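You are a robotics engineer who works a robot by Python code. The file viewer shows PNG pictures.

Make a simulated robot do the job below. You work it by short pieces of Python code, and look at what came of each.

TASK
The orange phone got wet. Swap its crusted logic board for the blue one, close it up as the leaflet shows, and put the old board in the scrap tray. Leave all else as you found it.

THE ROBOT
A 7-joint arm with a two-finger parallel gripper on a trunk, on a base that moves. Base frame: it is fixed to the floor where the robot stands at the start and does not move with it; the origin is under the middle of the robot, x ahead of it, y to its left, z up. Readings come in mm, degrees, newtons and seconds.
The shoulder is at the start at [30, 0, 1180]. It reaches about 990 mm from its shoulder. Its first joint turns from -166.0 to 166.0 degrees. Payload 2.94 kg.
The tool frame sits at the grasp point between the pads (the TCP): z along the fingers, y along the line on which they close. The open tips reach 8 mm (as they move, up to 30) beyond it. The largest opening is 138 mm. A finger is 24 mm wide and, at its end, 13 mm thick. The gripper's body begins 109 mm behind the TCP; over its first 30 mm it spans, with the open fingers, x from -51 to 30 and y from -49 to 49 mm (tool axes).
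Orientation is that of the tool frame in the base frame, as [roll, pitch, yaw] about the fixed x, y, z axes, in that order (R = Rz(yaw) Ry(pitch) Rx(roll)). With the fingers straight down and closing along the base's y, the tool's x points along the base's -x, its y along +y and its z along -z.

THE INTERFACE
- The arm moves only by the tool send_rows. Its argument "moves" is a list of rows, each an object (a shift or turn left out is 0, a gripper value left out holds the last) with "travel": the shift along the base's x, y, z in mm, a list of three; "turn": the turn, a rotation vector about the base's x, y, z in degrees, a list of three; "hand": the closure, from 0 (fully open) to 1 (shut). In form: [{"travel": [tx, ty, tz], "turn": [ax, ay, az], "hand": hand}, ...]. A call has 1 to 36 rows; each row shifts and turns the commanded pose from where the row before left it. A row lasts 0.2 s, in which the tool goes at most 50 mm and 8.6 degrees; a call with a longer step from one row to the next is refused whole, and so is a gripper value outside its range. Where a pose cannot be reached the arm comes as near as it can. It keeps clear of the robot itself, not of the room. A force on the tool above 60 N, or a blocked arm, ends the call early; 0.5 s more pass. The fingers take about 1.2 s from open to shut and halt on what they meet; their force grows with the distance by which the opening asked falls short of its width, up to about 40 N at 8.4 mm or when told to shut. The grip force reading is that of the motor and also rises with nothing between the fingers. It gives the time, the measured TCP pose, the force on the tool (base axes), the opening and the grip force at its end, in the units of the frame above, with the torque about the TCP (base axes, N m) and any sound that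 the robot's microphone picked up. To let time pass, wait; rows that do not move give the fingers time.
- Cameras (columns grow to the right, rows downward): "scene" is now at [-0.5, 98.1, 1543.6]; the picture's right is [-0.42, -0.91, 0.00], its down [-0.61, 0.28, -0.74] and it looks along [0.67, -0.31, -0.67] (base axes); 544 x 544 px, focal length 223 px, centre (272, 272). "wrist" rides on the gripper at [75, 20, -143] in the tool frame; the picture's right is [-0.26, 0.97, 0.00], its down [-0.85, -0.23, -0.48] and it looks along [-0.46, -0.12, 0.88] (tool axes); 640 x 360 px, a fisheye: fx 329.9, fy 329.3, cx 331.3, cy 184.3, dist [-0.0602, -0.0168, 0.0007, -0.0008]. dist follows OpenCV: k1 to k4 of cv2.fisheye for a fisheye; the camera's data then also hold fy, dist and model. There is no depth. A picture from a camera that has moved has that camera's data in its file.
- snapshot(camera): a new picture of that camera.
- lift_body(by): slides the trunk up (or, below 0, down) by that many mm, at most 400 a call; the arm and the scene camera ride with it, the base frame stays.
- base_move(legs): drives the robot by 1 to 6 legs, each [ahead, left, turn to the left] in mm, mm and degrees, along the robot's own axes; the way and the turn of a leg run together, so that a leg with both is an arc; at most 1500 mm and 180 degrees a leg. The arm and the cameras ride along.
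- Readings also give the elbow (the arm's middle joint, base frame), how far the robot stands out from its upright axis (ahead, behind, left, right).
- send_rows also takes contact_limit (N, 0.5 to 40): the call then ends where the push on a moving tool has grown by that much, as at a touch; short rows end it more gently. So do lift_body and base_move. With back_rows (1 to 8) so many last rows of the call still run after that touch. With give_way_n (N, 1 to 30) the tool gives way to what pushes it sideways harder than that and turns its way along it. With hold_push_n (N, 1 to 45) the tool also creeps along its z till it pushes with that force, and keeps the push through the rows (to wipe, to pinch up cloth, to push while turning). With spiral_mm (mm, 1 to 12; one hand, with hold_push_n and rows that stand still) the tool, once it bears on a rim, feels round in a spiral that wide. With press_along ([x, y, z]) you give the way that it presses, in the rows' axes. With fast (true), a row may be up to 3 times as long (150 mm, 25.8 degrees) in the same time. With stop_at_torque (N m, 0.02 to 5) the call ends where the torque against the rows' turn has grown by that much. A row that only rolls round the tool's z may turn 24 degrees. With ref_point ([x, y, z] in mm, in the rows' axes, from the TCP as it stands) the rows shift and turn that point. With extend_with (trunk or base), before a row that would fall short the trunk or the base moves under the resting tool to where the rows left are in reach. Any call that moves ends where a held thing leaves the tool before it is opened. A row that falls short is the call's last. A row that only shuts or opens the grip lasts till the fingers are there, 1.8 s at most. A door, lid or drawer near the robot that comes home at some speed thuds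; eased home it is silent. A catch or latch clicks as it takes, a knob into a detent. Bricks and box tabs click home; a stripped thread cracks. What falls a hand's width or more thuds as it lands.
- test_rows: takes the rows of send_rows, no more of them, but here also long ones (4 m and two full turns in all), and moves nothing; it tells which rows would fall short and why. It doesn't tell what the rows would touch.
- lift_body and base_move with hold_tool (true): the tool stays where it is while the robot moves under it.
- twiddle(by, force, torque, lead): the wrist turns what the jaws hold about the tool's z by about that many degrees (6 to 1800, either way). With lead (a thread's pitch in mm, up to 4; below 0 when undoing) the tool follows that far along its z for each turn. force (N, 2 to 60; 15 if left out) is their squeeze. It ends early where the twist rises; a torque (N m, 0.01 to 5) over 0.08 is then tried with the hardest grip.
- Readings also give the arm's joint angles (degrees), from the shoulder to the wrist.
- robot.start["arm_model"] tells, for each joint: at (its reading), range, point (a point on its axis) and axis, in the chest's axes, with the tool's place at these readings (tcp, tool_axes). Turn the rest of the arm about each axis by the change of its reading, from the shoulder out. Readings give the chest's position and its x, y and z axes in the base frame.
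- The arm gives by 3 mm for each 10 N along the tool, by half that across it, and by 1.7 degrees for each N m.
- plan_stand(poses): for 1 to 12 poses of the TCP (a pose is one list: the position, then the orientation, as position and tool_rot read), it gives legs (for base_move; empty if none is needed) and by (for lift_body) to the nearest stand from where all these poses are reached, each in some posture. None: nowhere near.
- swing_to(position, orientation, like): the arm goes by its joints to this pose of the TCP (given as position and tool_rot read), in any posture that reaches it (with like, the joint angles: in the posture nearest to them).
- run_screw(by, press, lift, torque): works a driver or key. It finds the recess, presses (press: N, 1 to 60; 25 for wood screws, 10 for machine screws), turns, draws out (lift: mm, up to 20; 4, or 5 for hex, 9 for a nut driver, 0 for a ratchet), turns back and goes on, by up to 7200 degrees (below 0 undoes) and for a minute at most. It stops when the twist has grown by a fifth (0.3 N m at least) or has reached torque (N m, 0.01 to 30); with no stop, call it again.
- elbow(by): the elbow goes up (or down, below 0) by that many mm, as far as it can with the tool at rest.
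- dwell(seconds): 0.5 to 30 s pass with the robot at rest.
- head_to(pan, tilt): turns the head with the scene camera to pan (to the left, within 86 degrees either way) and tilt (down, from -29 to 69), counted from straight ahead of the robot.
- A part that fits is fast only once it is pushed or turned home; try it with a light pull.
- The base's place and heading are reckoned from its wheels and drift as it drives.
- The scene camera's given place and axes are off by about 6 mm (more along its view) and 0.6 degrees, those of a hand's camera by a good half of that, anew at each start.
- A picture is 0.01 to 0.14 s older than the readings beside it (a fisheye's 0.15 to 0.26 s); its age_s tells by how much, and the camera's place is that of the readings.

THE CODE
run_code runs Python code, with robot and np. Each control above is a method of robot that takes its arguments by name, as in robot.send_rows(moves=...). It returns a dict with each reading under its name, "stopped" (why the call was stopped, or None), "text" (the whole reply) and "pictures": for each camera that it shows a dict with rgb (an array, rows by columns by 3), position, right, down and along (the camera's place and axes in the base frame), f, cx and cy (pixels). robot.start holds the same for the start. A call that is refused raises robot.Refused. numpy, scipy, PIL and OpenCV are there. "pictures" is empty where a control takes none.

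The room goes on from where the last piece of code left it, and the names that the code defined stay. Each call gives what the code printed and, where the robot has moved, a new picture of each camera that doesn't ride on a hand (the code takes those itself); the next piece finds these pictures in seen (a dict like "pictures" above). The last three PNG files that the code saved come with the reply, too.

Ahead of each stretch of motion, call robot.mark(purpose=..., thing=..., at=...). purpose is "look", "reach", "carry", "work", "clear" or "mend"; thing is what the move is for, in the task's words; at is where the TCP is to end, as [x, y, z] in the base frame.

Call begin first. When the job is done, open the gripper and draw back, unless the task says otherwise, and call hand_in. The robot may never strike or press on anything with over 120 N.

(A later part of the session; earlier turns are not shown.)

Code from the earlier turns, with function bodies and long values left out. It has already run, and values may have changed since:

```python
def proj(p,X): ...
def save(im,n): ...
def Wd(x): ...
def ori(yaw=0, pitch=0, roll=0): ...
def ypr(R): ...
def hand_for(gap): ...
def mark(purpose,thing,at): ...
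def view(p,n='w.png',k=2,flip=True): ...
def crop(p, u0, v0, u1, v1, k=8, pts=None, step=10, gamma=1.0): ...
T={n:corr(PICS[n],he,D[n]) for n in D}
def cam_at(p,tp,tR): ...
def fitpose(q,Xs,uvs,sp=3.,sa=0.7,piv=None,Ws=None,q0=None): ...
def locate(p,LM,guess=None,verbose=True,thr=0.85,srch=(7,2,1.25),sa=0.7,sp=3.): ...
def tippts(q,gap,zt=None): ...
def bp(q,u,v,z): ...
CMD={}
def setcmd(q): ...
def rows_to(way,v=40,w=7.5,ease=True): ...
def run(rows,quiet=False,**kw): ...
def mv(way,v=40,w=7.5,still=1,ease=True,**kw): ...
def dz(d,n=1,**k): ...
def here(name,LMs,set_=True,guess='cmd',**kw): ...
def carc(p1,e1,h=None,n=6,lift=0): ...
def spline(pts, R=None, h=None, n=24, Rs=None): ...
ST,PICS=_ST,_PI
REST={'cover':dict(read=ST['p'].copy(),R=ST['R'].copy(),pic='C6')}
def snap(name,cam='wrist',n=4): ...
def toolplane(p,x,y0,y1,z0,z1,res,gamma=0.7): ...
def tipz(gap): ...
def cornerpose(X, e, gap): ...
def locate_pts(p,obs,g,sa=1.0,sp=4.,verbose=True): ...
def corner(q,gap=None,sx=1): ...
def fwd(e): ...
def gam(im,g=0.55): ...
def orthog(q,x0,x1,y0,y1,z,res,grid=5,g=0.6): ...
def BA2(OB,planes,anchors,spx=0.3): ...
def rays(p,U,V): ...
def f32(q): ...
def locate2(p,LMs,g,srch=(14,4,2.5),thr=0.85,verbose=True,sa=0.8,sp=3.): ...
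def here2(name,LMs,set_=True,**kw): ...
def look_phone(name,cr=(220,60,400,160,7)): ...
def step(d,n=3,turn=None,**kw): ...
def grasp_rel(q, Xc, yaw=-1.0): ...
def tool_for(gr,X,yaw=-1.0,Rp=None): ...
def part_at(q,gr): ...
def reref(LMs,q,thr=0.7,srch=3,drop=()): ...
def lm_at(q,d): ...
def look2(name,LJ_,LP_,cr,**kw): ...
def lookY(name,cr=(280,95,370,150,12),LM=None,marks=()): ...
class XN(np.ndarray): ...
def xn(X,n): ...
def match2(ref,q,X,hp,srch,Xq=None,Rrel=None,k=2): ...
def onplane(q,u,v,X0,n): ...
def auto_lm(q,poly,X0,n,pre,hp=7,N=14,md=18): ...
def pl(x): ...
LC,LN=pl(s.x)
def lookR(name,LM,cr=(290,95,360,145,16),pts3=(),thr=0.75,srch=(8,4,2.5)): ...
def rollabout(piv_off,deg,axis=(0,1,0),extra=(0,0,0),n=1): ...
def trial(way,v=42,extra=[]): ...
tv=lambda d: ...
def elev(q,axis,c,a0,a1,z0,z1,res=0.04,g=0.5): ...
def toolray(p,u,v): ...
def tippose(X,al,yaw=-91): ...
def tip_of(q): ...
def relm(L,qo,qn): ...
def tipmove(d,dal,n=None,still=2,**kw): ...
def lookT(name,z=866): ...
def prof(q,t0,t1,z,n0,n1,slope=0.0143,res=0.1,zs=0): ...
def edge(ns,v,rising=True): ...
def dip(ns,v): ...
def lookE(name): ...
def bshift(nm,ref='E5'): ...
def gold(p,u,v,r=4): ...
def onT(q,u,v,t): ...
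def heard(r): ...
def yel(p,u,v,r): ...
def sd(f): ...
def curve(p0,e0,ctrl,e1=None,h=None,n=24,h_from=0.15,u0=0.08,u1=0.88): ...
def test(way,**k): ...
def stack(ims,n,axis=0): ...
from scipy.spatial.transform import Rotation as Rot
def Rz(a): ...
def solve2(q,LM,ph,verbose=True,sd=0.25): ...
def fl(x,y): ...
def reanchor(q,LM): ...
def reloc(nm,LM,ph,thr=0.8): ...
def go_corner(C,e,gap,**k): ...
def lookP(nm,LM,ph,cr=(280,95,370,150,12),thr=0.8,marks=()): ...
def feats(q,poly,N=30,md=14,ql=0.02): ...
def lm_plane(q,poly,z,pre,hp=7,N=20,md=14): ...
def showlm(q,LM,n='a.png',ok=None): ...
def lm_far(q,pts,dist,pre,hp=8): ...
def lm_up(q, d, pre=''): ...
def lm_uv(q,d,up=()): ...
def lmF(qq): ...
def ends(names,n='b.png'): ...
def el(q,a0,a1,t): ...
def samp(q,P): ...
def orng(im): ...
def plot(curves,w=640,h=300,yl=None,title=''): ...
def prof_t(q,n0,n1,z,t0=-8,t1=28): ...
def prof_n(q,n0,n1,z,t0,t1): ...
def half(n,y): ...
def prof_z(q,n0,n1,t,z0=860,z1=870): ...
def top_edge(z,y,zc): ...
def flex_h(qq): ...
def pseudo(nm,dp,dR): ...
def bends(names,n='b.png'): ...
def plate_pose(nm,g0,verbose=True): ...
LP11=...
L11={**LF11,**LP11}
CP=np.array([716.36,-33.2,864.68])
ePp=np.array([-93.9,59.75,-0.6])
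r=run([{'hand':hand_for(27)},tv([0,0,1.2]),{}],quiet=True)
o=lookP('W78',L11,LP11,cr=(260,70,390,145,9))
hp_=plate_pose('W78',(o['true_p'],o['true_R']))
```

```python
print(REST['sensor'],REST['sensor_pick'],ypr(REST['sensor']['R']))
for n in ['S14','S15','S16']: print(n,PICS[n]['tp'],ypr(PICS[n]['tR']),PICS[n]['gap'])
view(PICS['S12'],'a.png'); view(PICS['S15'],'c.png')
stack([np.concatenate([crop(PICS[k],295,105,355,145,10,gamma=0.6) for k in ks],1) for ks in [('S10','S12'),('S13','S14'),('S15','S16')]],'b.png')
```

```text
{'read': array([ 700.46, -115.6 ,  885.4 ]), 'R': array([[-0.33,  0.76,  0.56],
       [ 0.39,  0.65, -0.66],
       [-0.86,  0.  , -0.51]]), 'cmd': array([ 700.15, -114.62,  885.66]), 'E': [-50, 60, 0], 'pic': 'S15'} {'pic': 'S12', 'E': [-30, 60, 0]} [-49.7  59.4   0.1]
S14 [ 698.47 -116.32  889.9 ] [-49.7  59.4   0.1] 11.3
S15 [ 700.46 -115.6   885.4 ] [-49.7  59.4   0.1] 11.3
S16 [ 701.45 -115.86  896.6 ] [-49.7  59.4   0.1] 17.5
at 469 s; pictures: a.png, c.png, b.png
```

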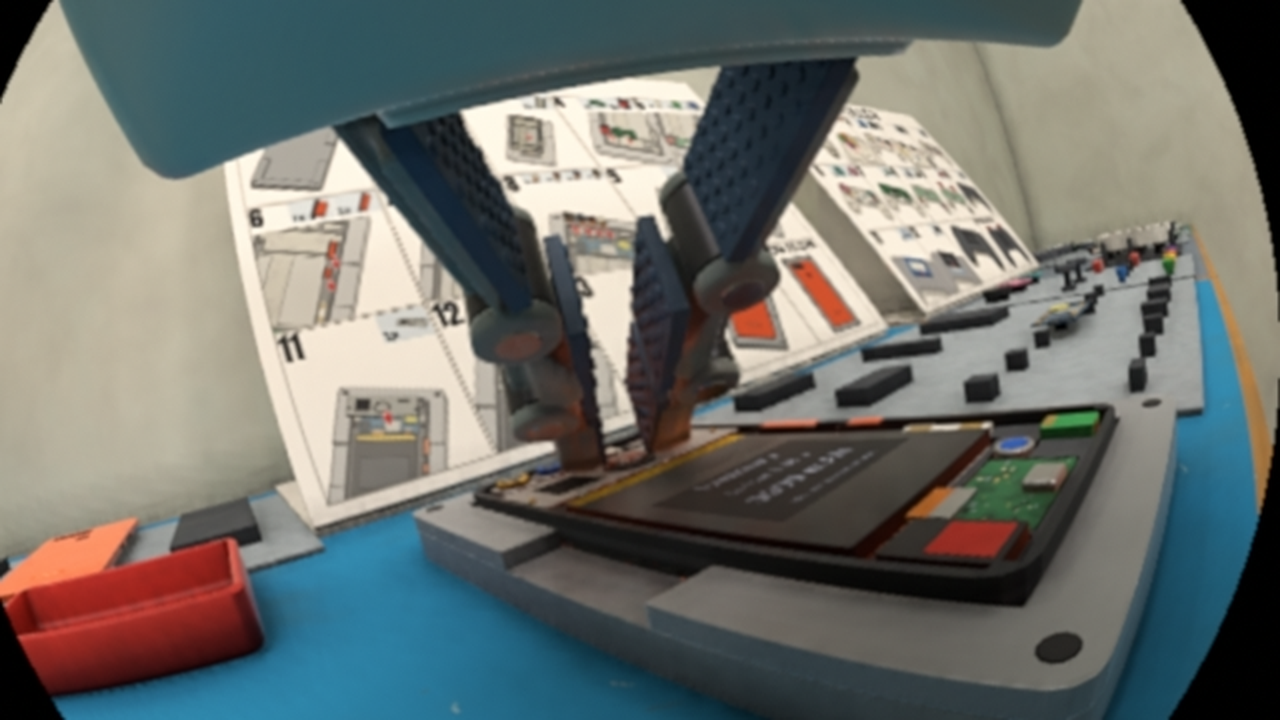

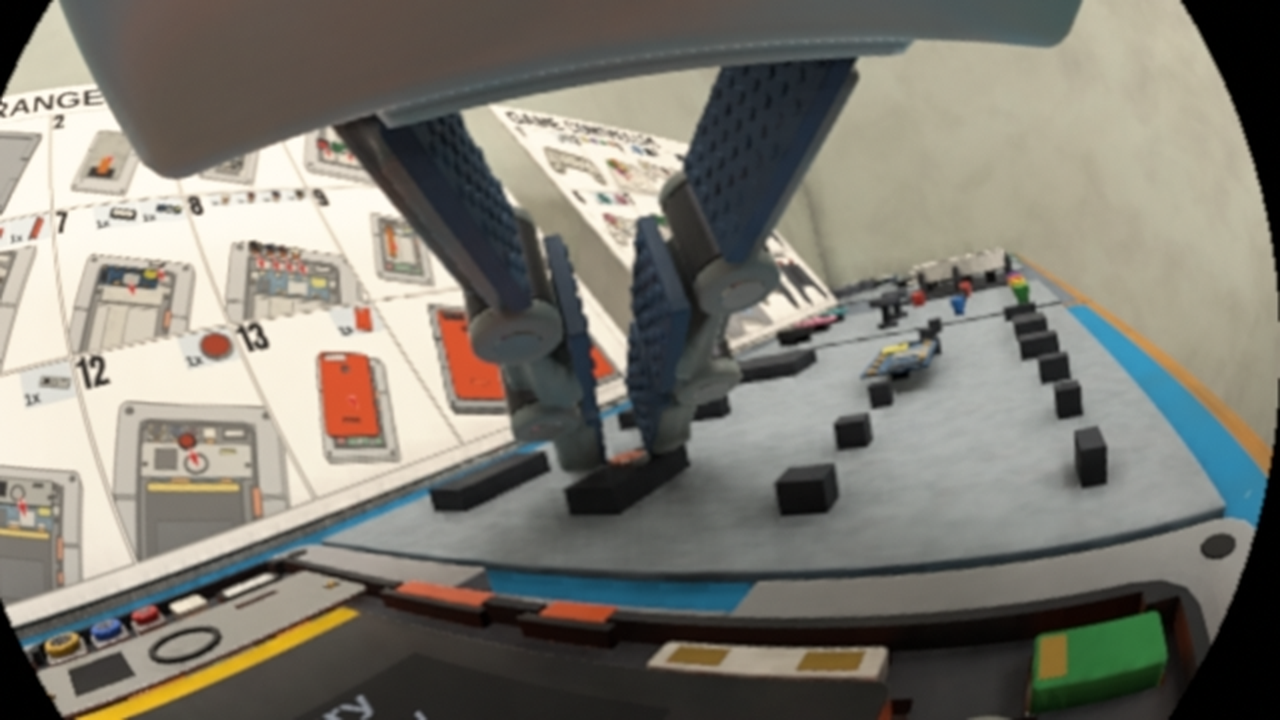

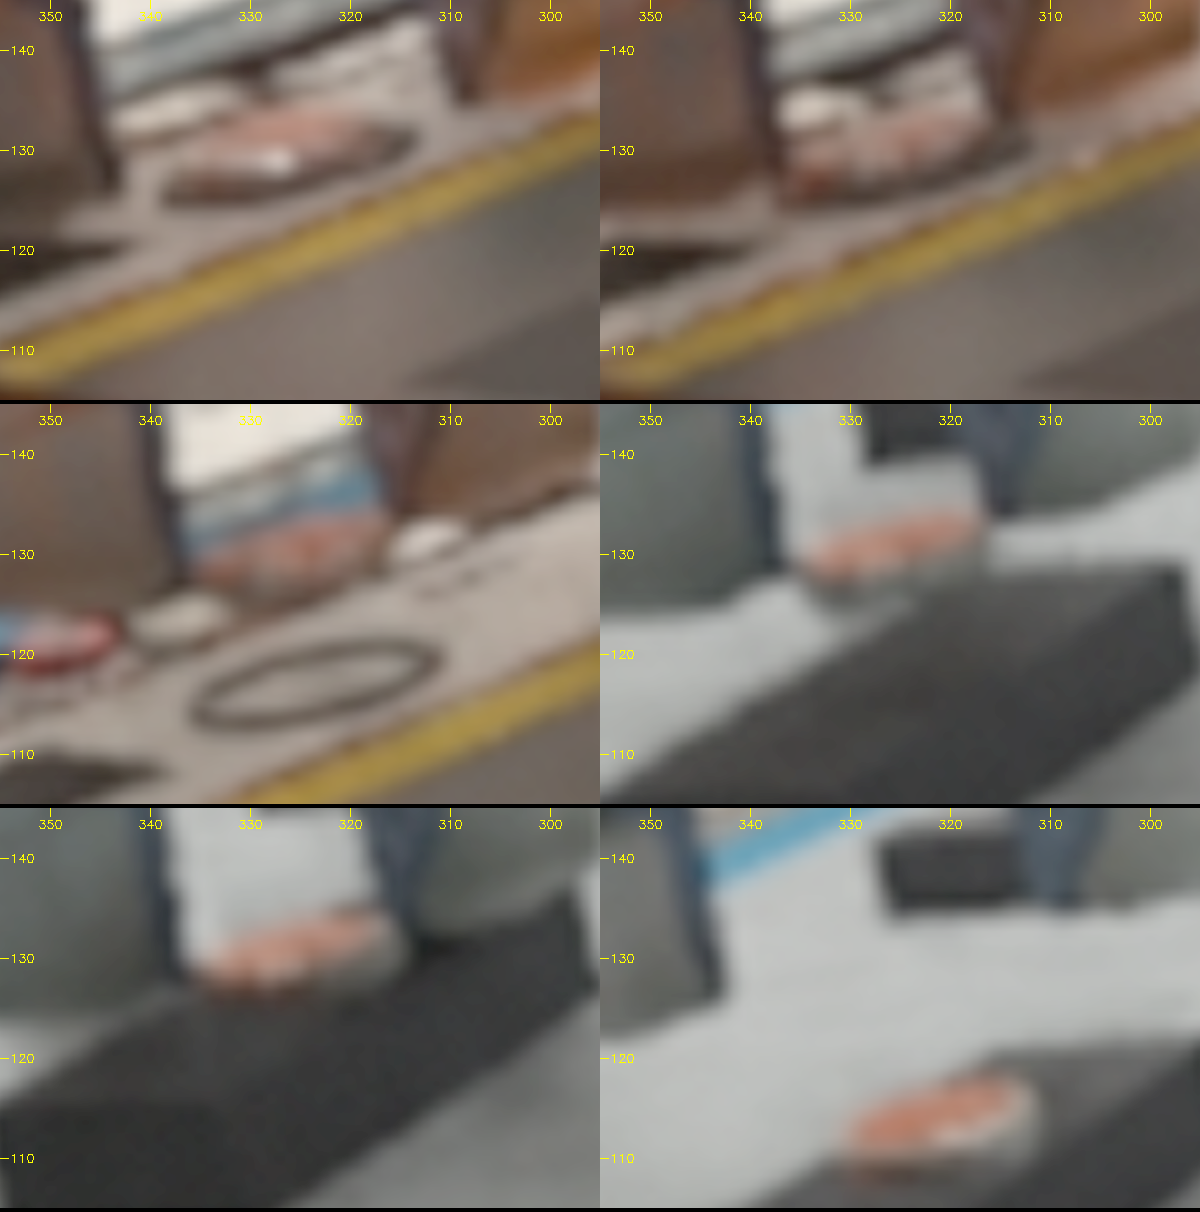

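```python
q14=T['S14']; dR14=q14['true_R']@q14['tR'].T
qS=pseudo('S15',q14['true_p']-q14['tp'],dR14)
LS={**lm_up(qS,{'r1':((806,488),855.5,19),'r2':((853,431),855.5,12),'r3':((1090,456),855.5,17),'r4':((1068,398),855.5,12),'r5':((1053,367),855.5,10),'r6':((880,393),855.5,9),
  'b1':((436,498),855,9),'b2':((545,462),855,7),'a1':((572,502),854,9),'a2':((612,508),852,6),'gr':((1020,290),858,8),'bl':((958,303),858,7)}),
  **lm_at(qS,{'js':(fl(1218,546),863.6,14),'mat':(fl(1220,510),850.8,7),'jg':(fl(752,584),863.6,8),'jg2':(fl(488,574),863.6,7)}),
  **auto_lm(qS,[(15,130),(120,190),(340,190),(450,300),(490,400),(440,450),(15,590)],LC,LN,'g',N=26),**auto_lm(qS,[(520,115),(660,160),(640,190),(590,200)],LC,LN,'h',N=4)}
T['S15']=locate2(dict(PICS['S15']),LS,qS,thr=0.8,srch=(4,2.5))
T['S16']=locate2(dict(PICS['S16']),LS,pseudo('S16',q14['true_p']-q14['tp'],dR14),thr=0.8,srch=(8,4,2.5))
s14=locate2(dict(PICS['S14']),LS,q14,thr=0.8,srch=(8,4,2.5))
eS=ypr(qS['true_R']); tg=qS['true_p']+[0,0,7]
p1=CMD['p']+[0,0,10]; e0=ypr(CMD['R'])
way=[(p1,CMD['R'],None,8)]+curve(p1,e0,[p1+[0,0,12],tg+[0,15,18],tg],eS,hand_for(17.5),h_from=0.1)
test(way,v=25)
mark('reach','sensor',tg)
r=mv(way,v=25,still=2)
q=lookR('W79',LS,cr=(295,105,355,145,14))
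print(q['true_p']-qS['true_p'],ypr(q['true_R'])-eS)
view(PICS['W79'],'w.png')
```

```text
true [ 700.21 -114.59  885.73] [-50.51  59.4    0.54] corner [ 712.64 -129.23  860.43] | -read [-0.24  1.01  0.33] | n 45 med 0.01 bad [] sd [0.05 0.07 0.04]
true [ 700.24 -114.57  895.89] [-50.42  59.33   0.47] corner [ 712.88 -129.47  870.36] | -read [-1.21  1.29 -0.71] | n 42 med 0.12 bad ['bl', 'g10'] sd [0.06 0.09 0.07]
true [ 699.59 -115.4   890.84] [-50.38  59.38   0.57] corner [ 712.05 -130.    865.54] | -read [1.12 0.92 0.94] | n 42 med 0.07 bad [] sd [0.06 0.09 0.05]
9 every row is in reach
t 471.3 p [ 700.25 -113.59  892.3 ] ypr [-49.6  59.1   0.4] F [-0.54  0.48  0.8 ] M [0.03 0.02 0.02] gap 17.8 grip 0.0 stop None
    ['mean force: [0.24, -0.35, -0.18]', "joints allow a turn about the tool's z of: [210.0, -350.0]"]
    cmd [ 700.22 -114.59  892.72] [-50.52  59.4    0.54] est [ 700.63 -113.73  892.52]
true [ 699.37 -112.74  892.21] [-50.41  59.06   0.87] corner [ 712.1  -127.42  866.58] | -read [-0.87  0.85 -0.09] | n 41 med 0.11 bad [] sd [0.06 0.09 0.06]
[-0.85  1.85  6.49] [ 0.1  -0.34  0.32]
at 471 s; pictures: scene, b.png, w.png
```

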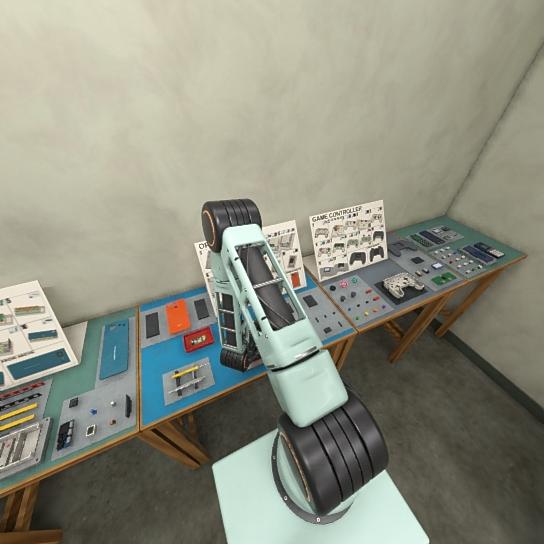

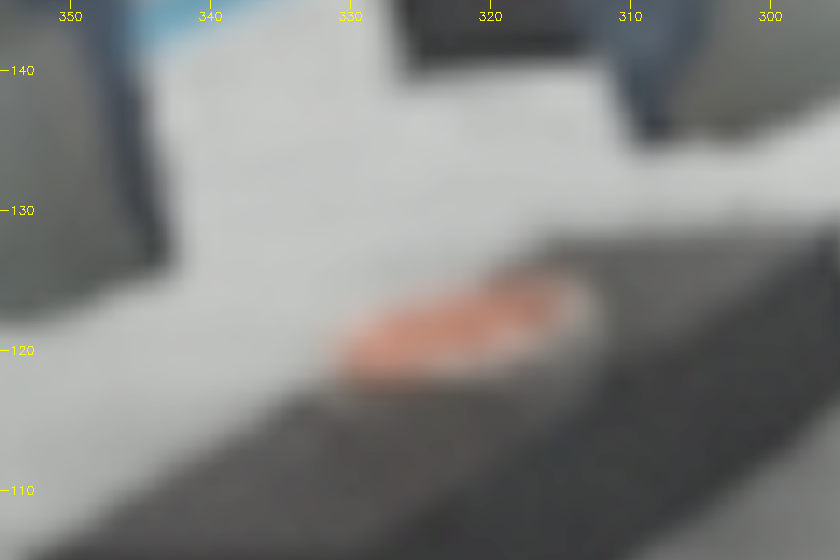

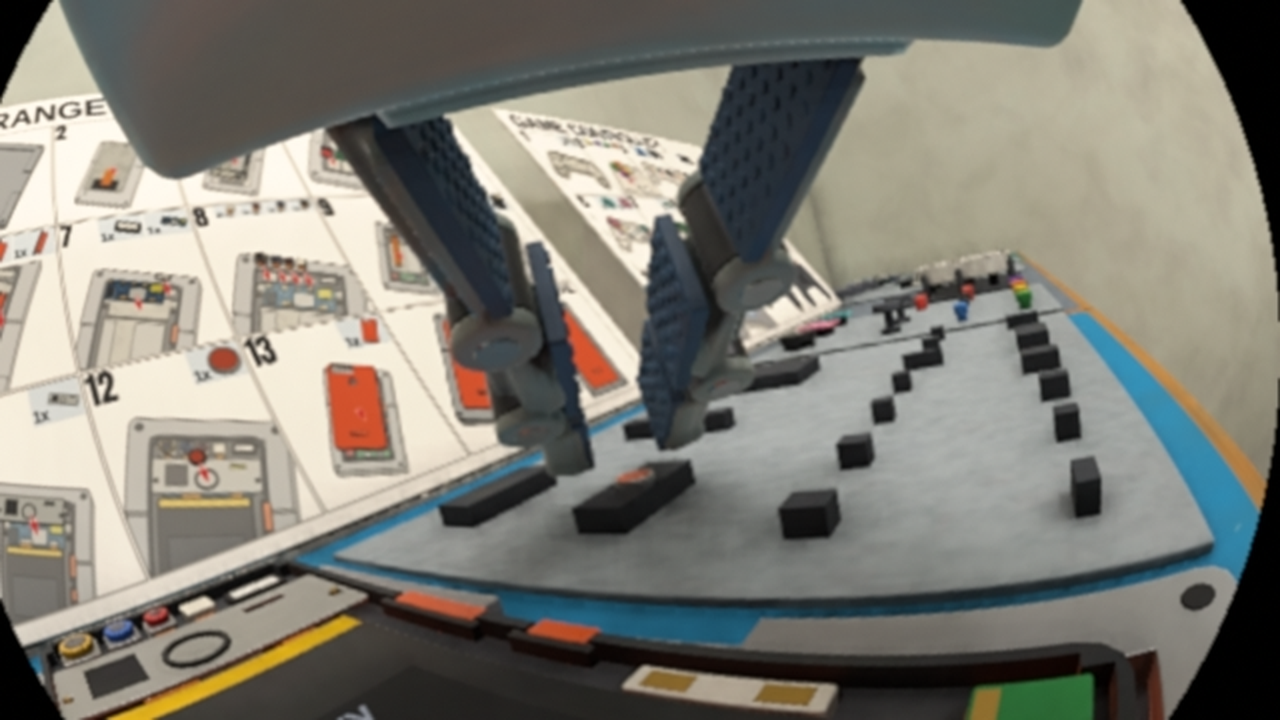

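```python
def orc(qq,uv0,r=11):
    im=qq['rgb'].astype(float); u0,v0=int(round(uv0[0])),int(round(uv0[1]))
    w=im[v0-7:v0+8,u0-r:u0+r+1]; m=np.clip(w[...,0]-0.5*(w[...,1]+w[...,2])-12,0,None)
    V,U=np.mgrid[v0-7:v0+8,u0-r:u0+r+1]; return np.array([(m*U).sum(),(m*V).sum()])/m.sum()
c15=orc(qS,(325.5,131)); Xs=bp(qS,*c15,862.15); print(c15,Xs,'S14',orc(s14,(325.5,131)),'S13',orc(T['S13'],(325.5,131)))
for nm,qq in [('S16',T['S16']),('W79',q)]:
    pr=proj(qq,Wd(Xs)); c=orc(qq,pr); print(nm,c-pr,bp(qq,*c,862.15)-Xs)
setcmd(q)
tg=qS['true_p'].copy(); RS_=ori(eS[0],eS[1],eS[2])
mark('reach','sensor',tg)
r=mv([(tg+[0,0.1,3.5],RS_,None),(tg+[0,0.1,0.1],RS_,None)],v=3.5,still=2,contact_limit=4)
q=lookR('W80',LS,cr=(295,105,355,145,14))
print(corner(q,11.3)-corner(qS,11.3),ypr(q['true_R'])-eS, orc(q,(325.5,131))-c15)
stack([crop(PICS[k],295,110,355,145,14,gamma=0.6) for k in ['S15','W80']],'b.png')
```

```text
[326.25 130.95] [ 711.15 -127.28  862.15] S14 [325.94 131.18] S13 [324.45 129.45]
S16 [0.08 0.35] [ 0.43 -0.62  0.  ]
W79 [0.34 0.15] [ 0.41 -0.31  0.  ]
t 472.5 p [ 700.5  -118.17  887.1 ] ypr [-50.1  59.1   0.4] F [ 0.9 -0.7 -0.4] M [0.   0.02 0.01] gap 17.8 grip 0.1 stop None
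    ['mean force: [0.16, -0.13, 0.12]', "joints allow a turn about the tool's z of: [210.0, -350.0]"]
    cmd [ 700.22 -114.49  885.82] [-50.52  59.4    0.54] est [ 699.63 -117.32  887.01]
true [ 701.08 -116.84  886.77] [-50.98  59.18   0.77] corner [ 713.65 -131.71  861.17] | -read [ 0.58  1.34 -0.33] | n 44 med 0.08 bad ['b2', 'mat', 'jg'] sd [0.06 0.08 0.05]
[ 0.77 -2.2   0.97] [-0.47 -0.22  0.23] [ 0.58 -2.76]
at 473 s; pictures: scene, b.png
```

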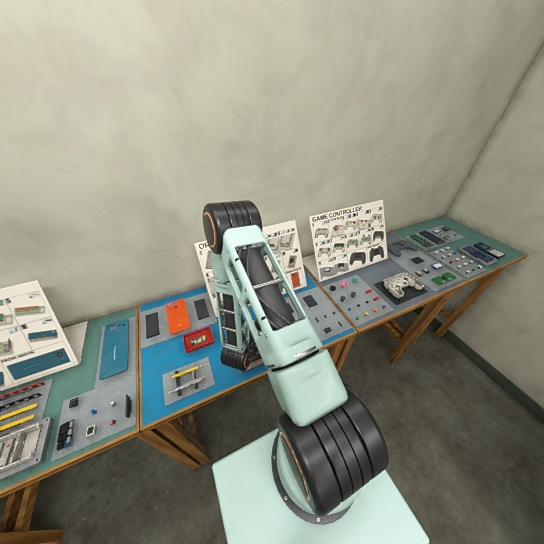

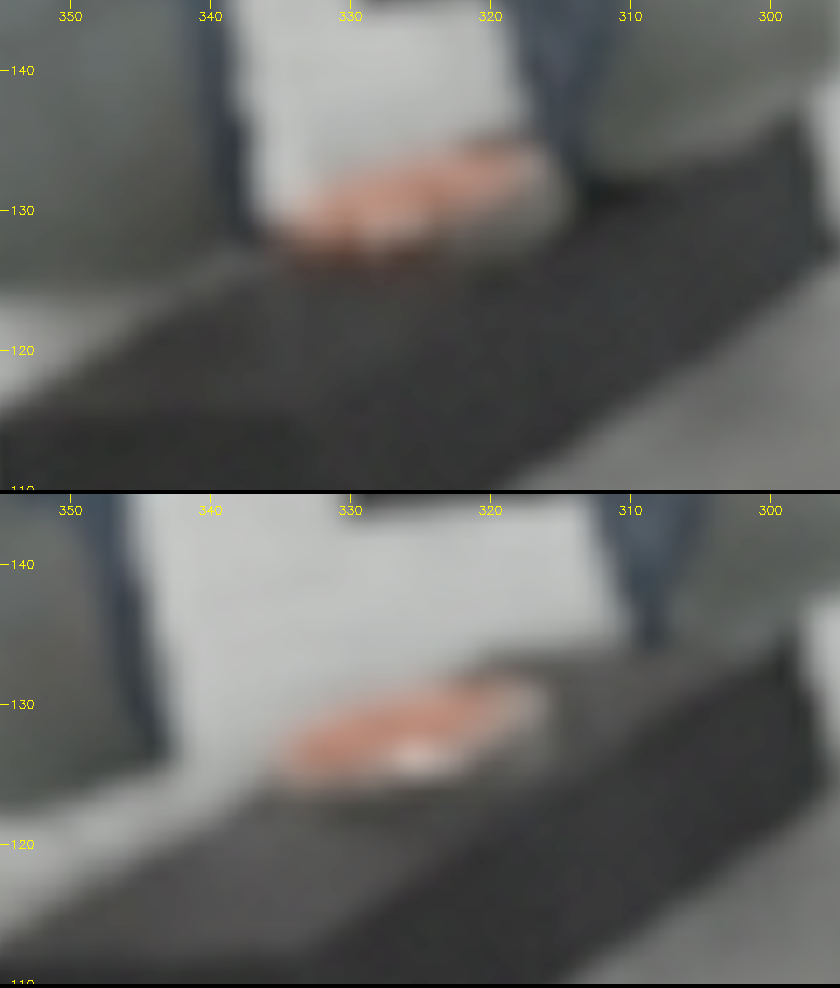

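```python
setcmd(q)
f,h,r=step([-0.45,1.5,-0.9],n=2)
q=lookR('W81',LS,cr=(295,105,355,145,14))
print(corner(q,11.3)-corner(qS,11.3),ypr(q['true_R'])-eS, orc(q,(325.5,131))-c15)
stack([crop(PICS[k],295,110,355,145,14,gamma=0.6) for k in ['S15','W81']],'b.png')
```

```text
cmd [ 700.63 -115.34  885.87] F [-0.16  0.02  0.2 ] M [ 0.02 -0.    0.05] gap 17.8 grip 0.0 [] 
true [ 700.4  -114.69  885.96] [-50.95  59.14   0.79] corner [ 712.98 -129.54  860.35] | -read [-0.28  0.96  0.36] | n 44 med 0.07 bad [] sd [0.05 0.08 0.04]
[ 0.09 -0.03  0.15] [-0.44 -0.26  0.25] [ 0.31 -0.34]
at 473 s; pictures: scene, b.png
```

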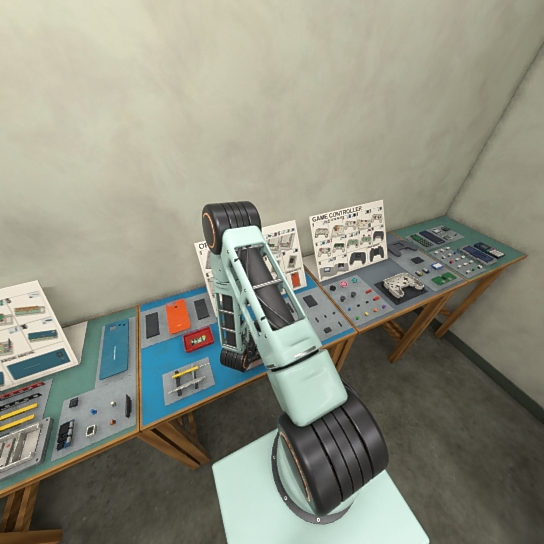

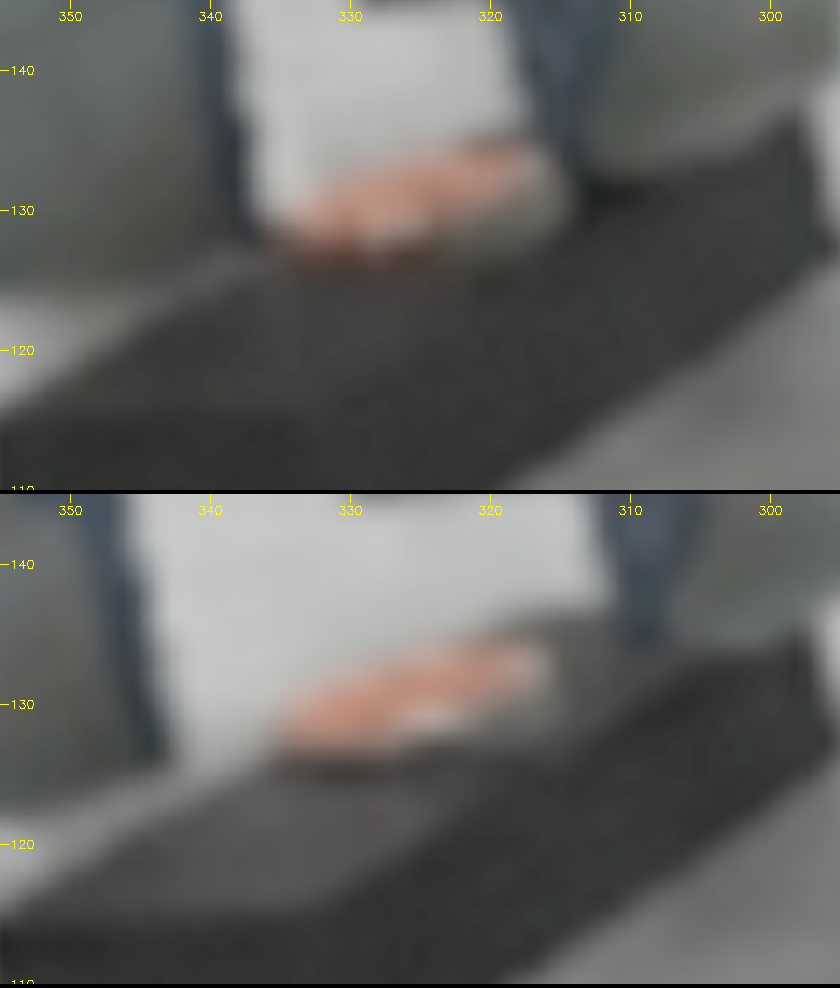

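```python
r=run([{'hand':hand_for(8.3)},{},{}])
q=lookR('W82',LS,cr=(295,105,355,145,14))
print(corner(q,11.3)-corner(qS,11.3),ypr(q['true_R'])-eS, orc(q,(325.5,131))-c15)
stack([crop(PICS[k],295,110,355,145,14,gamma=0.6) for k in ['S15','W82']],'b.png')
save(crop(PICS['S12'],60,50,410,170,3.6,gamma=0.6),'a.png')
```

```text
t 474.4 p [ 700.24 -115.56  885.8 ] ypr [-50.1  59.1   0.4] F [-0.37  0.22  0.5 ] M [-0.05  0.02 -0.04] gap 11.0 grip 10.1 stop None
    ['mean force: [-0.32, 0.21, 0.2]', "joints allow a turn about the tool's z of: [210.0, -350.0]"]
    cmd [ 700.63 -115.34  885.87] [-50.98  59.18   0.77] est [ 700.81 -114.22  885.47]
true [ 699.85 -114.58  886.13] [-50.95  59.13   0.8 ] corner [ 712.18 -129.12  860.76] | -read [-0.38  0.98  0.33] | n 44 med 0.07 bad [] sd [0.05 0.08 0.04]
[-0.45  0.09  0.31] [-0.43 -0.27  0.26] [ 0.36 -0.19]
at 474 s; pictures: scene, b.png, a.png
```

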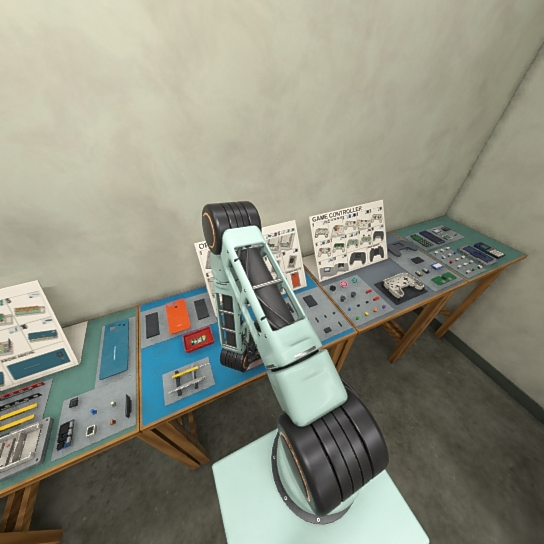

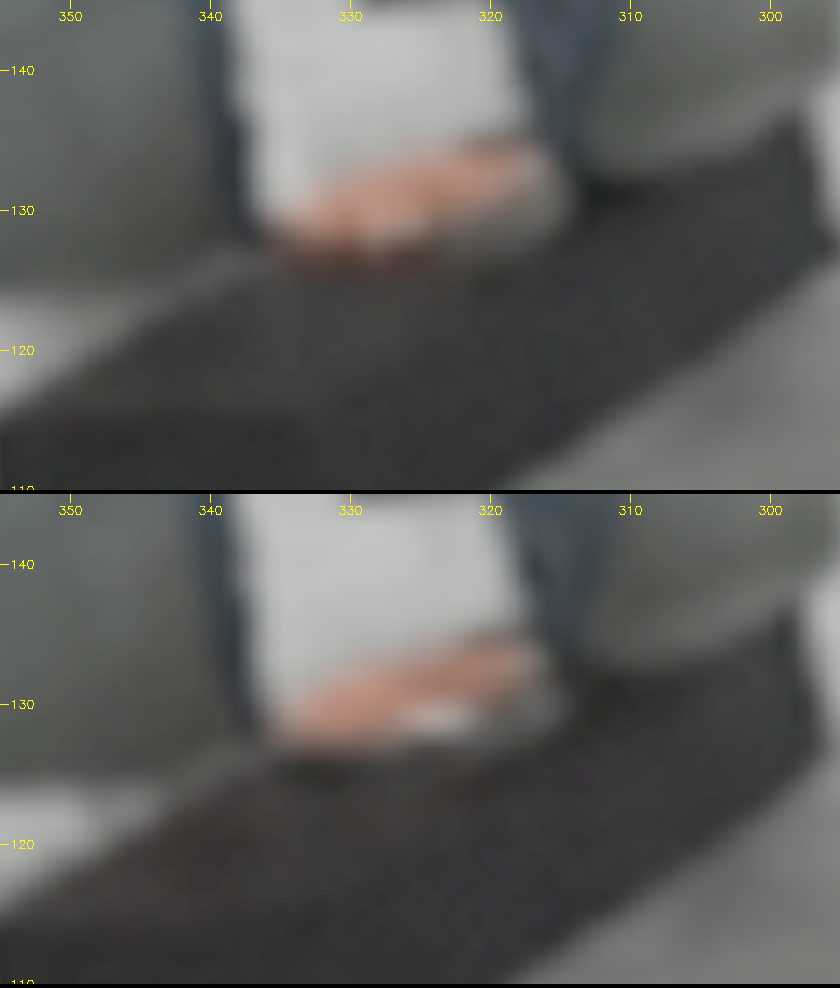

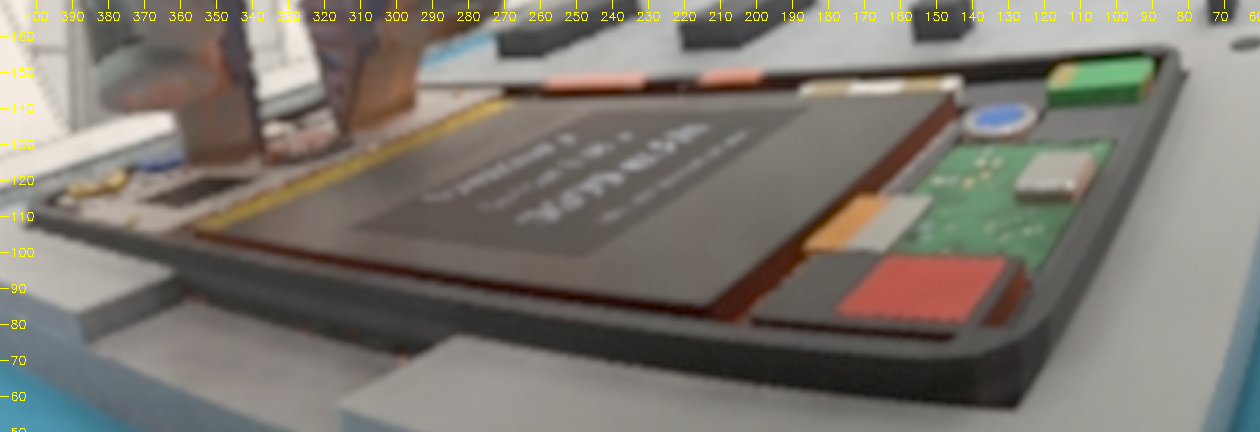

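```python
q12=T['S12']
LF12={**lm_at(q12,{'sNL':(fl(1058,647),863.6,17),'sNR':(fl(1151,403),863.6,6),'sFL':(fl(434,508),863.6,5),'gFL':(fl(505,552),863.7,6),'gNL':(fl(650,606),863.7,8),'gNLi':(fl(712,568),863.7,7),'mat':(fl(1200,411),850.8,7),'m2':(fl(322,549),850.8,6)}),
  **lm_up(q12,{'r1':((981,386),855.5,12),'r2':((1016,359),855.5,8),'r3':((1137,375),855.5,10),'r4':((1147,345),855.5,8),'rb':((738,402),855,7),'r5':((868,352),855,7),'r6':((938,345),855,6)}),
  **auto_lm(q12,[(240,170),(330,150),(440,290),(480,420),(330,510)],LC,LN,'g',N=14),**auto_lm(q12,[(840,115),(910,120),(1020,260),(925,300)],LC,LN,'h',N=10),**auto_lm(q12,[(790,245),(815,240),(870,320),(800,345)],LC,LN,'i',N=3)}
LP12=lm_uv(q12,{'red':((155,90),866,12),'red2':((134,96),866,6),'usb':((118,122),866.3,11),'vib':((132,137),865.3,10),'spk':((113,149),866,8),'spk2':((93,151),866,6),'pcb':((140,122),863.5,8),'sim':((165,146),866,12),
   'bt1':((233,147.5),867.3,5),'bt2':((207,148.5),867.3,9),'yl':((382,119),868.4,7),'bl':((366,124.5),868.4,5),'pat':((357,116.5),866.6,8),'fc':((402,111),866.5,5),'ys':((352,106),867.15,5),'nc':((127,60),864,7)},up=('nc',))
L12={**LF12,**LP12}
for nm in ['S10','S13']:
    print(nm,end=' '); reloc(nm,L12,LP12)
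CS=np.array([714.93,-1.6,867.3]); eSp=np.array([-30,59.7,0.3])
setcmd(q)
tg=cornerpose(CS+[0,0,6],eSp,11.0)
p1=CMD['p']+[0,0,7]; e0=ypr(CMD['R'])
way=[(p1,CMD['R'],None,5)]+curve(p1,e0,[p1+[0,0,20],tg+[0,-15,14],tg+[0,0,6],tg],eSp,None)
test(way,v=22)
mark('carry','sensor',tg)
r=mv(way,v=22,still=2)
o=lookP('W83',L12,LP12,cr=(295,105,355,145,14)); print(corner(o)-CS, ypr(o['true_R'])-eSp)
stack([crop(PICS[k],295,105,355,145,14,gamma=0.6) for k in ['S13','W83']],'b.png')
stack([PICS[k]['rgb'][::-1,::-1][190:330,230:590].repeat(3,0).repeat(3,1) for k in ['S13','W83']],'a.png')
```

```text
S10 phone-frame TCP [697.9    7.43 891.68] [-29.59  60.28  -0.42] corner [715.17  -2.62 866.46] shift [0.29 0.29 0.1 ] n 52 nph 15 med 0.1 big [('rb', np.float64(1.0)), ('g5', np.float64(0.8)), ('g12', np.float64(0.6)), ('g13', np.float64(0.9)), ('pat', np.float64(0.7)), ('ys', np.float64(0.6)), ('nc', np.float64(1.1))]
S13 phone-frame TCP [697.65   7.62 898.48] [-29.45  60.23  -0.41] corner [714.58  -2.17 873.47] shift [-0.02  0.2  -0.06] n 53 nph 16 med 0.2 big [('rb', np.float64(0.6)), ('g13', np.float64(0.7)), ('bl', np.float64(1.3)), ('pat', np.float64(0.6))]
9 every row is in reach
t 476.7 p [700.49   8.87 897.7 ] ypr [-29.2  60.   -0.2] F [-0.03  0.1  -0.3 ] M [0.01 0.02 0.05] gap 11.0 grip 9.7 stop None
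    ['mean force: [0.62, 0.28, -0.46]', "joints allow a turn about the tool's z of: [210.0, -320.0]"]
    cmd [698.13   7.92 898.48] [-30.   59.7   0.3] est [700.11   9.85 898.03]
phone-frame TCP [697.02   7.8  898.26] [-29.39  60.56  -0.5 ] corner [714.04  -2.09 873.37] shift [ 0.07  0.11 -0.05] n 39 nph 1 med 0.13 big []
[-0.89 -0.49  6.07] [ 0.61  0.86 -0.8 ]
at 477 s; pictures: scene, b.png, a.png
```

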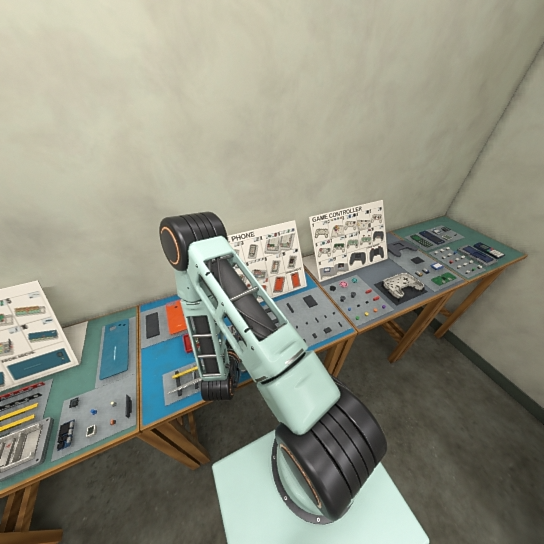

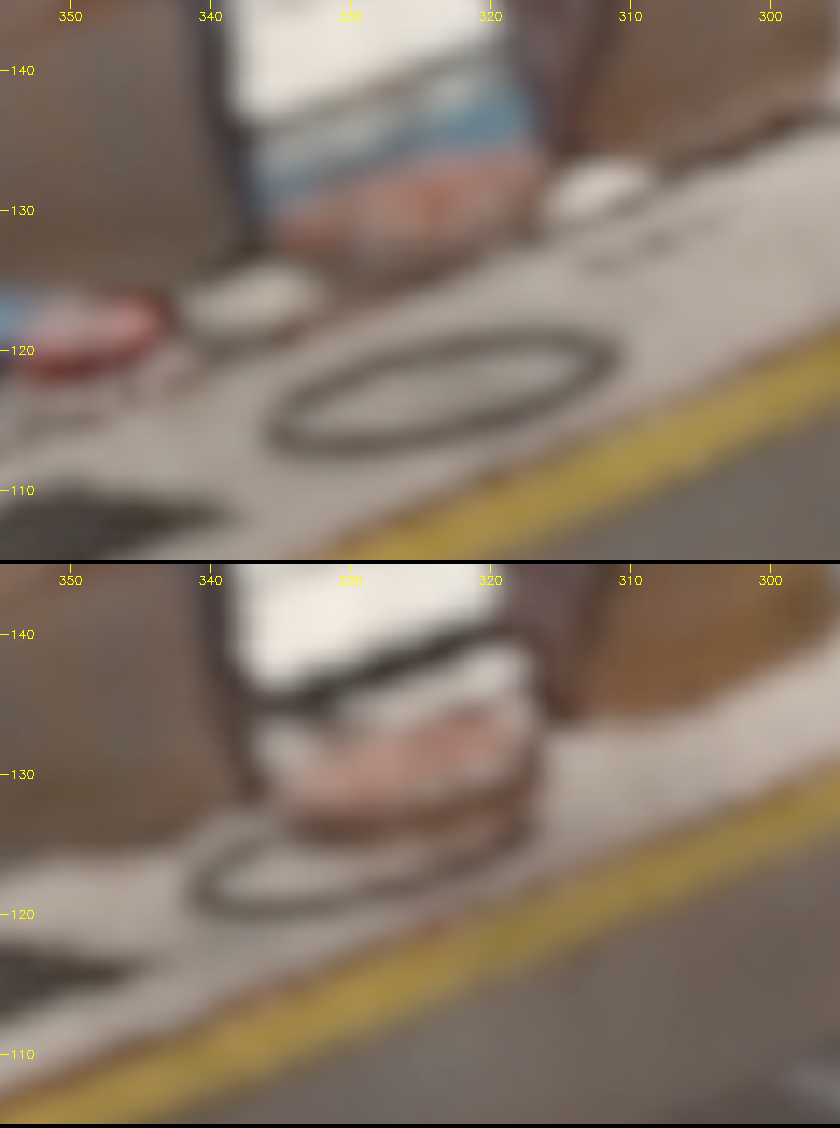

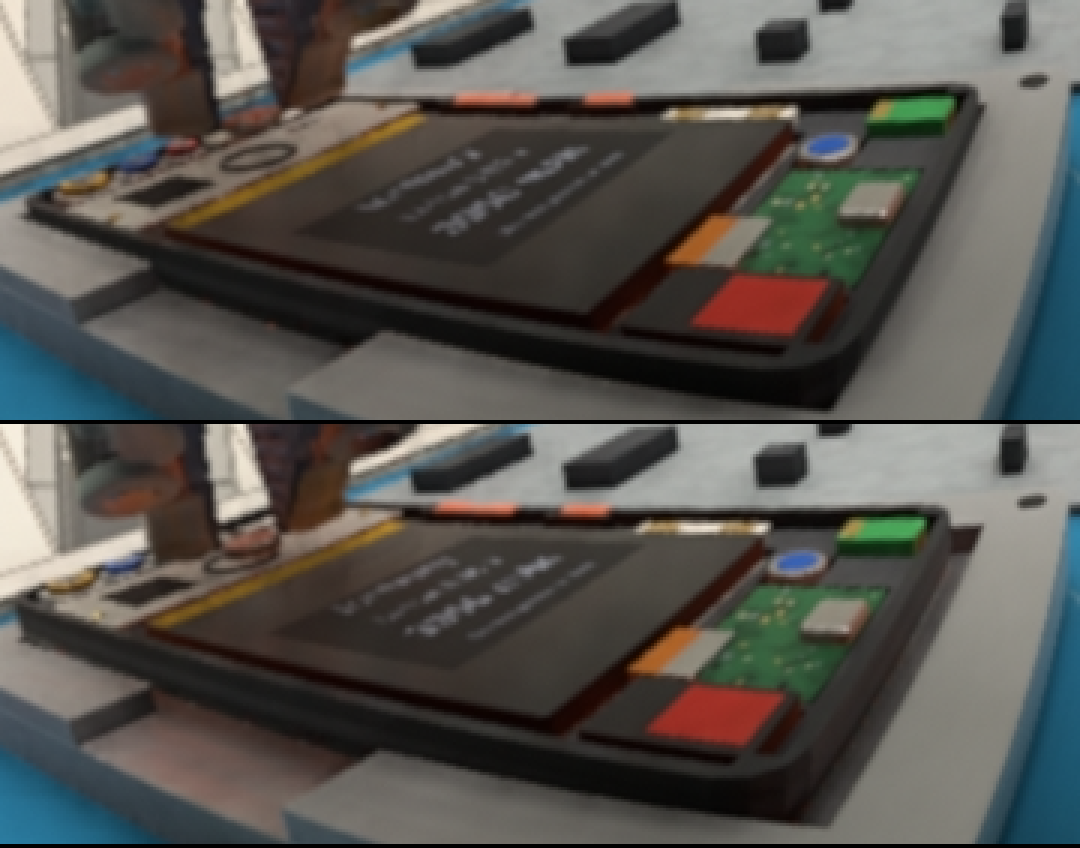

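```python
qj=locate2(dict(PICS['W83']),LF12,T['W83'],thr=0.8,srch=(4,2.5))
g=dict(cam_at(PICS['W83'],qj['true_p']+[-4,0,-3],qj['true_R']))
LP13=reanchor(reloc('S13',L12,LP12),LP12)
qp=locate2(dict(PICS['W83']),LP13,g,thr=0.75,srch=(12,6,3,2.5),sa=3,sp=8)
def phone_in_jig(qj,qp):
    R=qj['true_R']@qp['true_R'].T
    f=lambda X: qj['true_p']+R@(np.array(X,float)-qp['true_p'])
    print('rot zyx',Rot.from_matrix(R).as_euler('ZYX',degrees=True))
    for nm,X in [('FL',(745,36,860)),('FR',(744,-38,860)),('NL',(592,38,860)),('NR',(591,-36,860)),('ring',(713.85,-1.2,866.6))]: print(nm,f(X)-X)
    return R,f
R_,f_=phone_in_jig(qj,qp)
showlm(qp,LP13,'a.png',ok=qp['obs'])
view(PICS['W82'],'c.png'); view(PICS['W78'],'w.png')
```

```text
true [697.09   7.91 898.28] [-29.45  60.55  -0.49] corner [714.1   -1.98 873.39] | -read [-3.4  -0.96  0.58] | n 39 med 0.08 bad ['h3'] sd [0.06 0.08 0.05]
phone-frame TCP [697.65   7.62 898.48] [-29.45  60.23  -0.41] corner [714.58  -2.17 873.47] shift [-0.02  0.2  -0.06] n 53 nph 16 med 0.2 big [('rb', np.float64(0.6)), ('g13', np.float64(0.7)), ('bl', np.float64(1.3)), ('pat', np.float64(0.6))]
true [693.45   8.15 895.1 ] [-27.63  59.05  -2.25] corner [709.74  -1.68 869.71] | -read [-7.04 -0.72 -2.6 ] | n 12 med 0.06 bad [] sd [0.09 0.32 0.12]
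rot zyx [-0.3  -1.74  0.06]
FL [ 4.83 -0.47  4.79]
FR [ 4.45 -0.47  4.68]
NL [4.91 0.32 0.15]
NR [4.53 0.33 0.03]
ring [ 4.45 -0.32  3.8 ]
at 477 s; pictures: a.png, c.png, w.png
```

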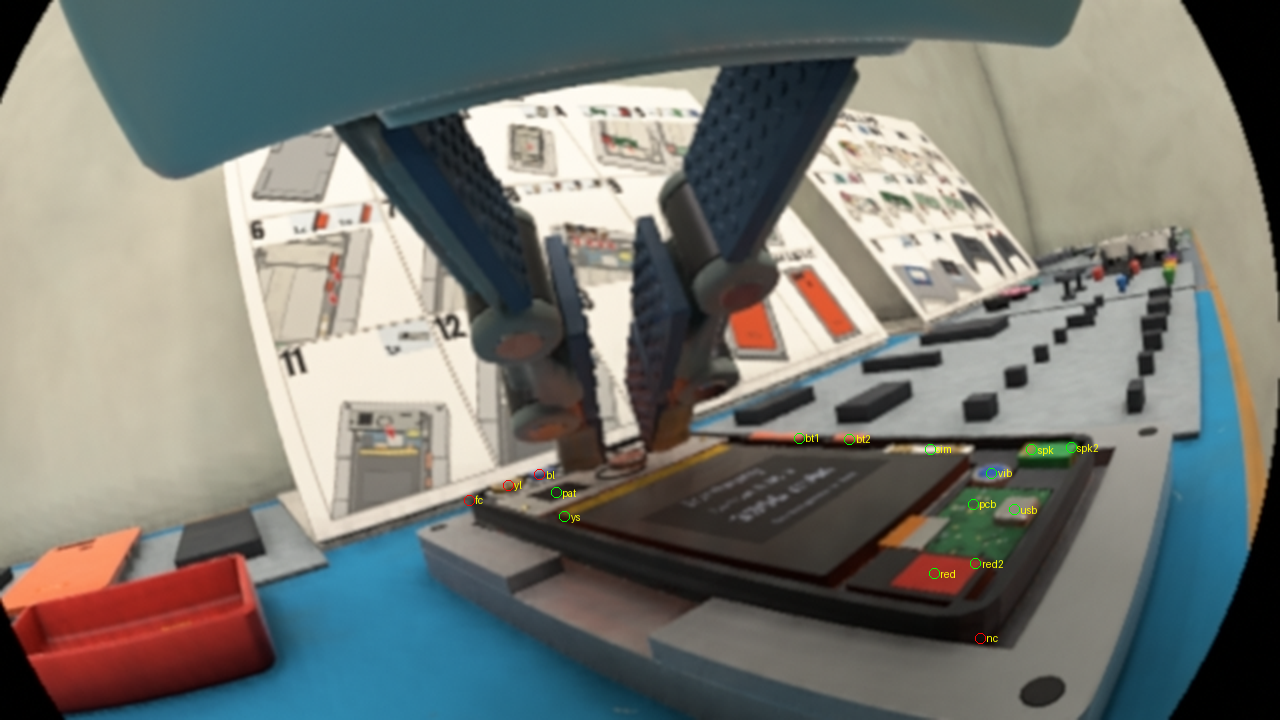

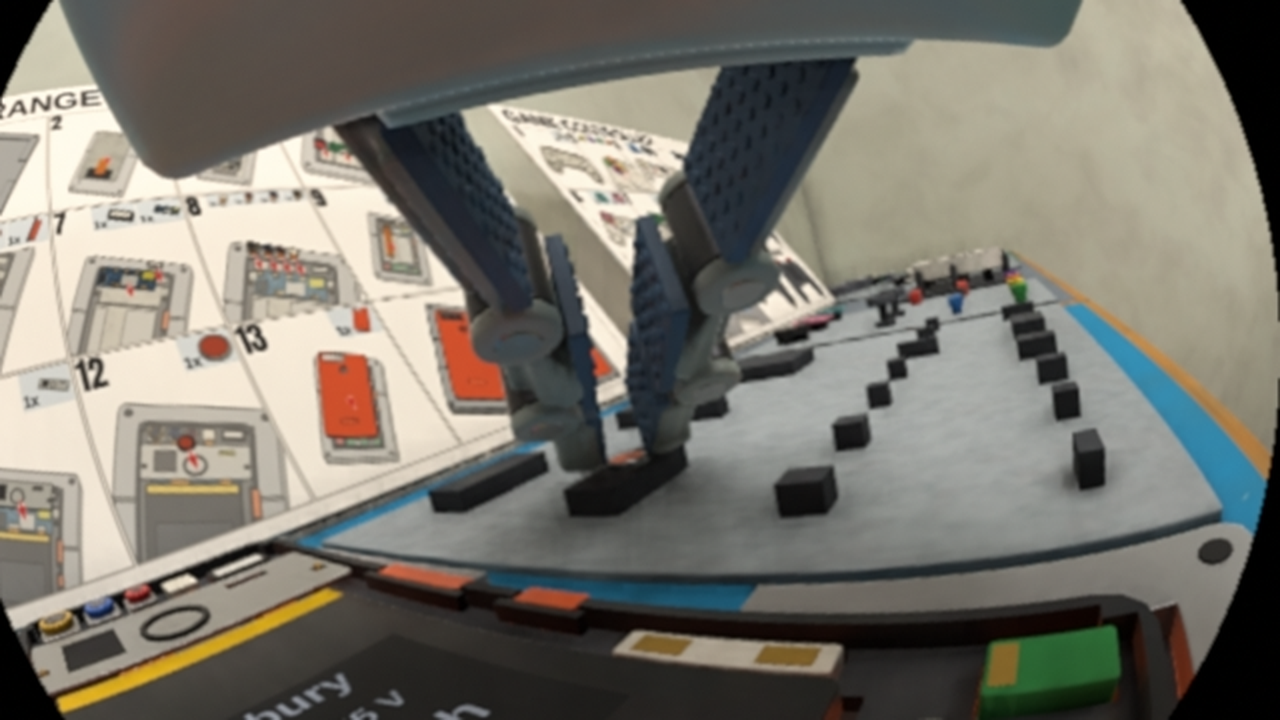

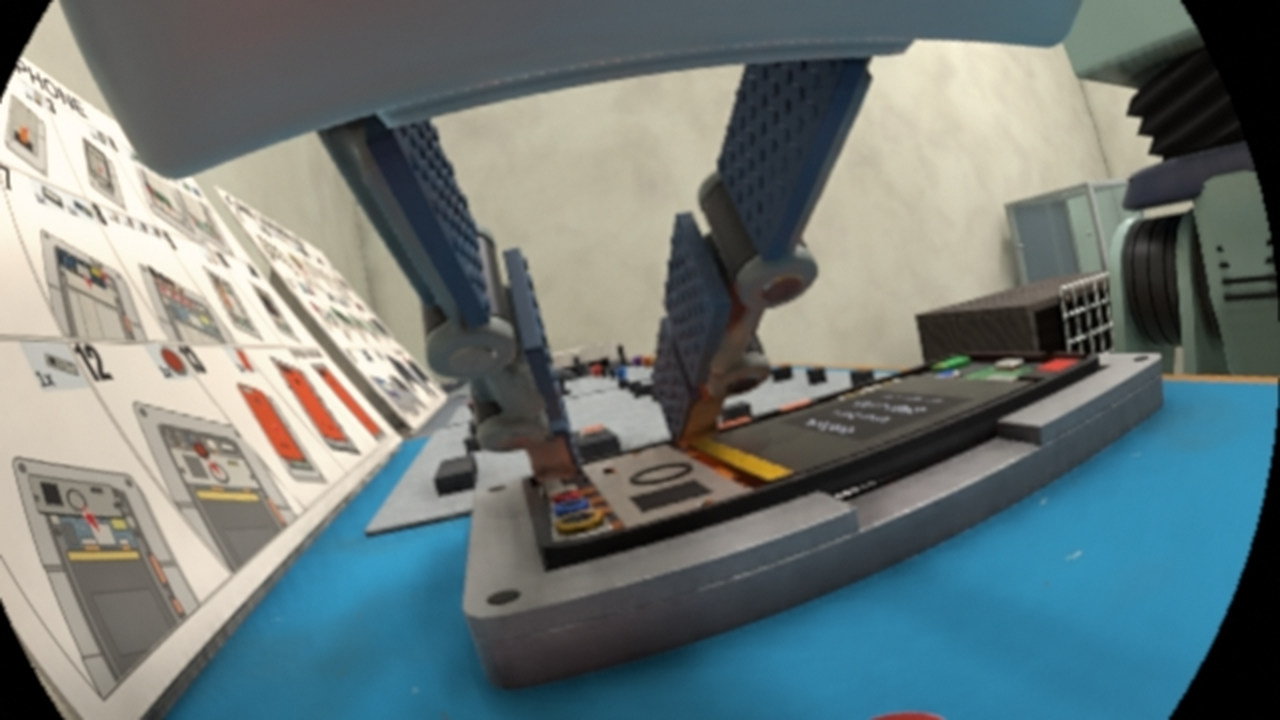

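```python
setcmd(qj)
eK=ypr(CMD['R'])
pB=cornerpose([770.5,12,867.2],eK,11.0)
p1=CMD['p']+[0,0,5]
way=[(p1,CMD['R'],None,5)]+curve(p1,eK,[p1+[0,0,8],pB+[0,0,22],pB+[0,0,10],pB+[0,0,4]],eK,None)+[(pB,CMD['R'],None,4)]
test(way,v=14)
for w in way[::4]: print((w[0]+w[1]@np.array([12,0,tipz(11.0)])).round(1))
mark('mend','orange phone',pB)
r=mv(way,v=14,still=2,contact_limit=5)
p=snap('W84'); g=cam_at(p,ST['p']+CMD['dp'],CMD['dR']@ST['R'])
qj=locate2(p,LF12,g,thr=0.75,srch=(8,4,2.5)); T['W84']=qj
view(p,'w.png'); save(crop(p,270,95,390,155,10,gamma=0.6),'b.png')
```

```text
8 every row is in reach
[714.1  -2.  878.4]
[721.5  -0.1 882.7]
[737.1   3.7 884.5]
[752.9   7.6 883.7]
[764.2  10.4 880.5]
[769.6  11.8 875.8]
[770.5  12.  871.2]
t 480.4 p [755.67  20.77 891.8 ] ypr [-29.2  60.   -0.2] F [-0.1  -0.03  1.3 ] M [-0.02 -0.03 -0.01] gap 11.0 grip 9.4 stop None
    ['mean force: [-0.15, -0.01, -0.05]', "joints allow a turn about the tool's z of: [240.0, -340.0]"]
    cmd [753.49  21.89 892.09] [-29.45  60.55  -0.49] est [752.27  19.81 892.38]
true [753.83  20.62 891.6 ] [-29.21  60.65  -0.48] corner [770.93  10.78 866.75] | -read [-1.84 -0.15 -0.2 ] | n 24 med 0.13 bad ['r2'] sd [0.1  0.13 0.06]
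at 480 s; pictures: scene, w.png, b.png
```

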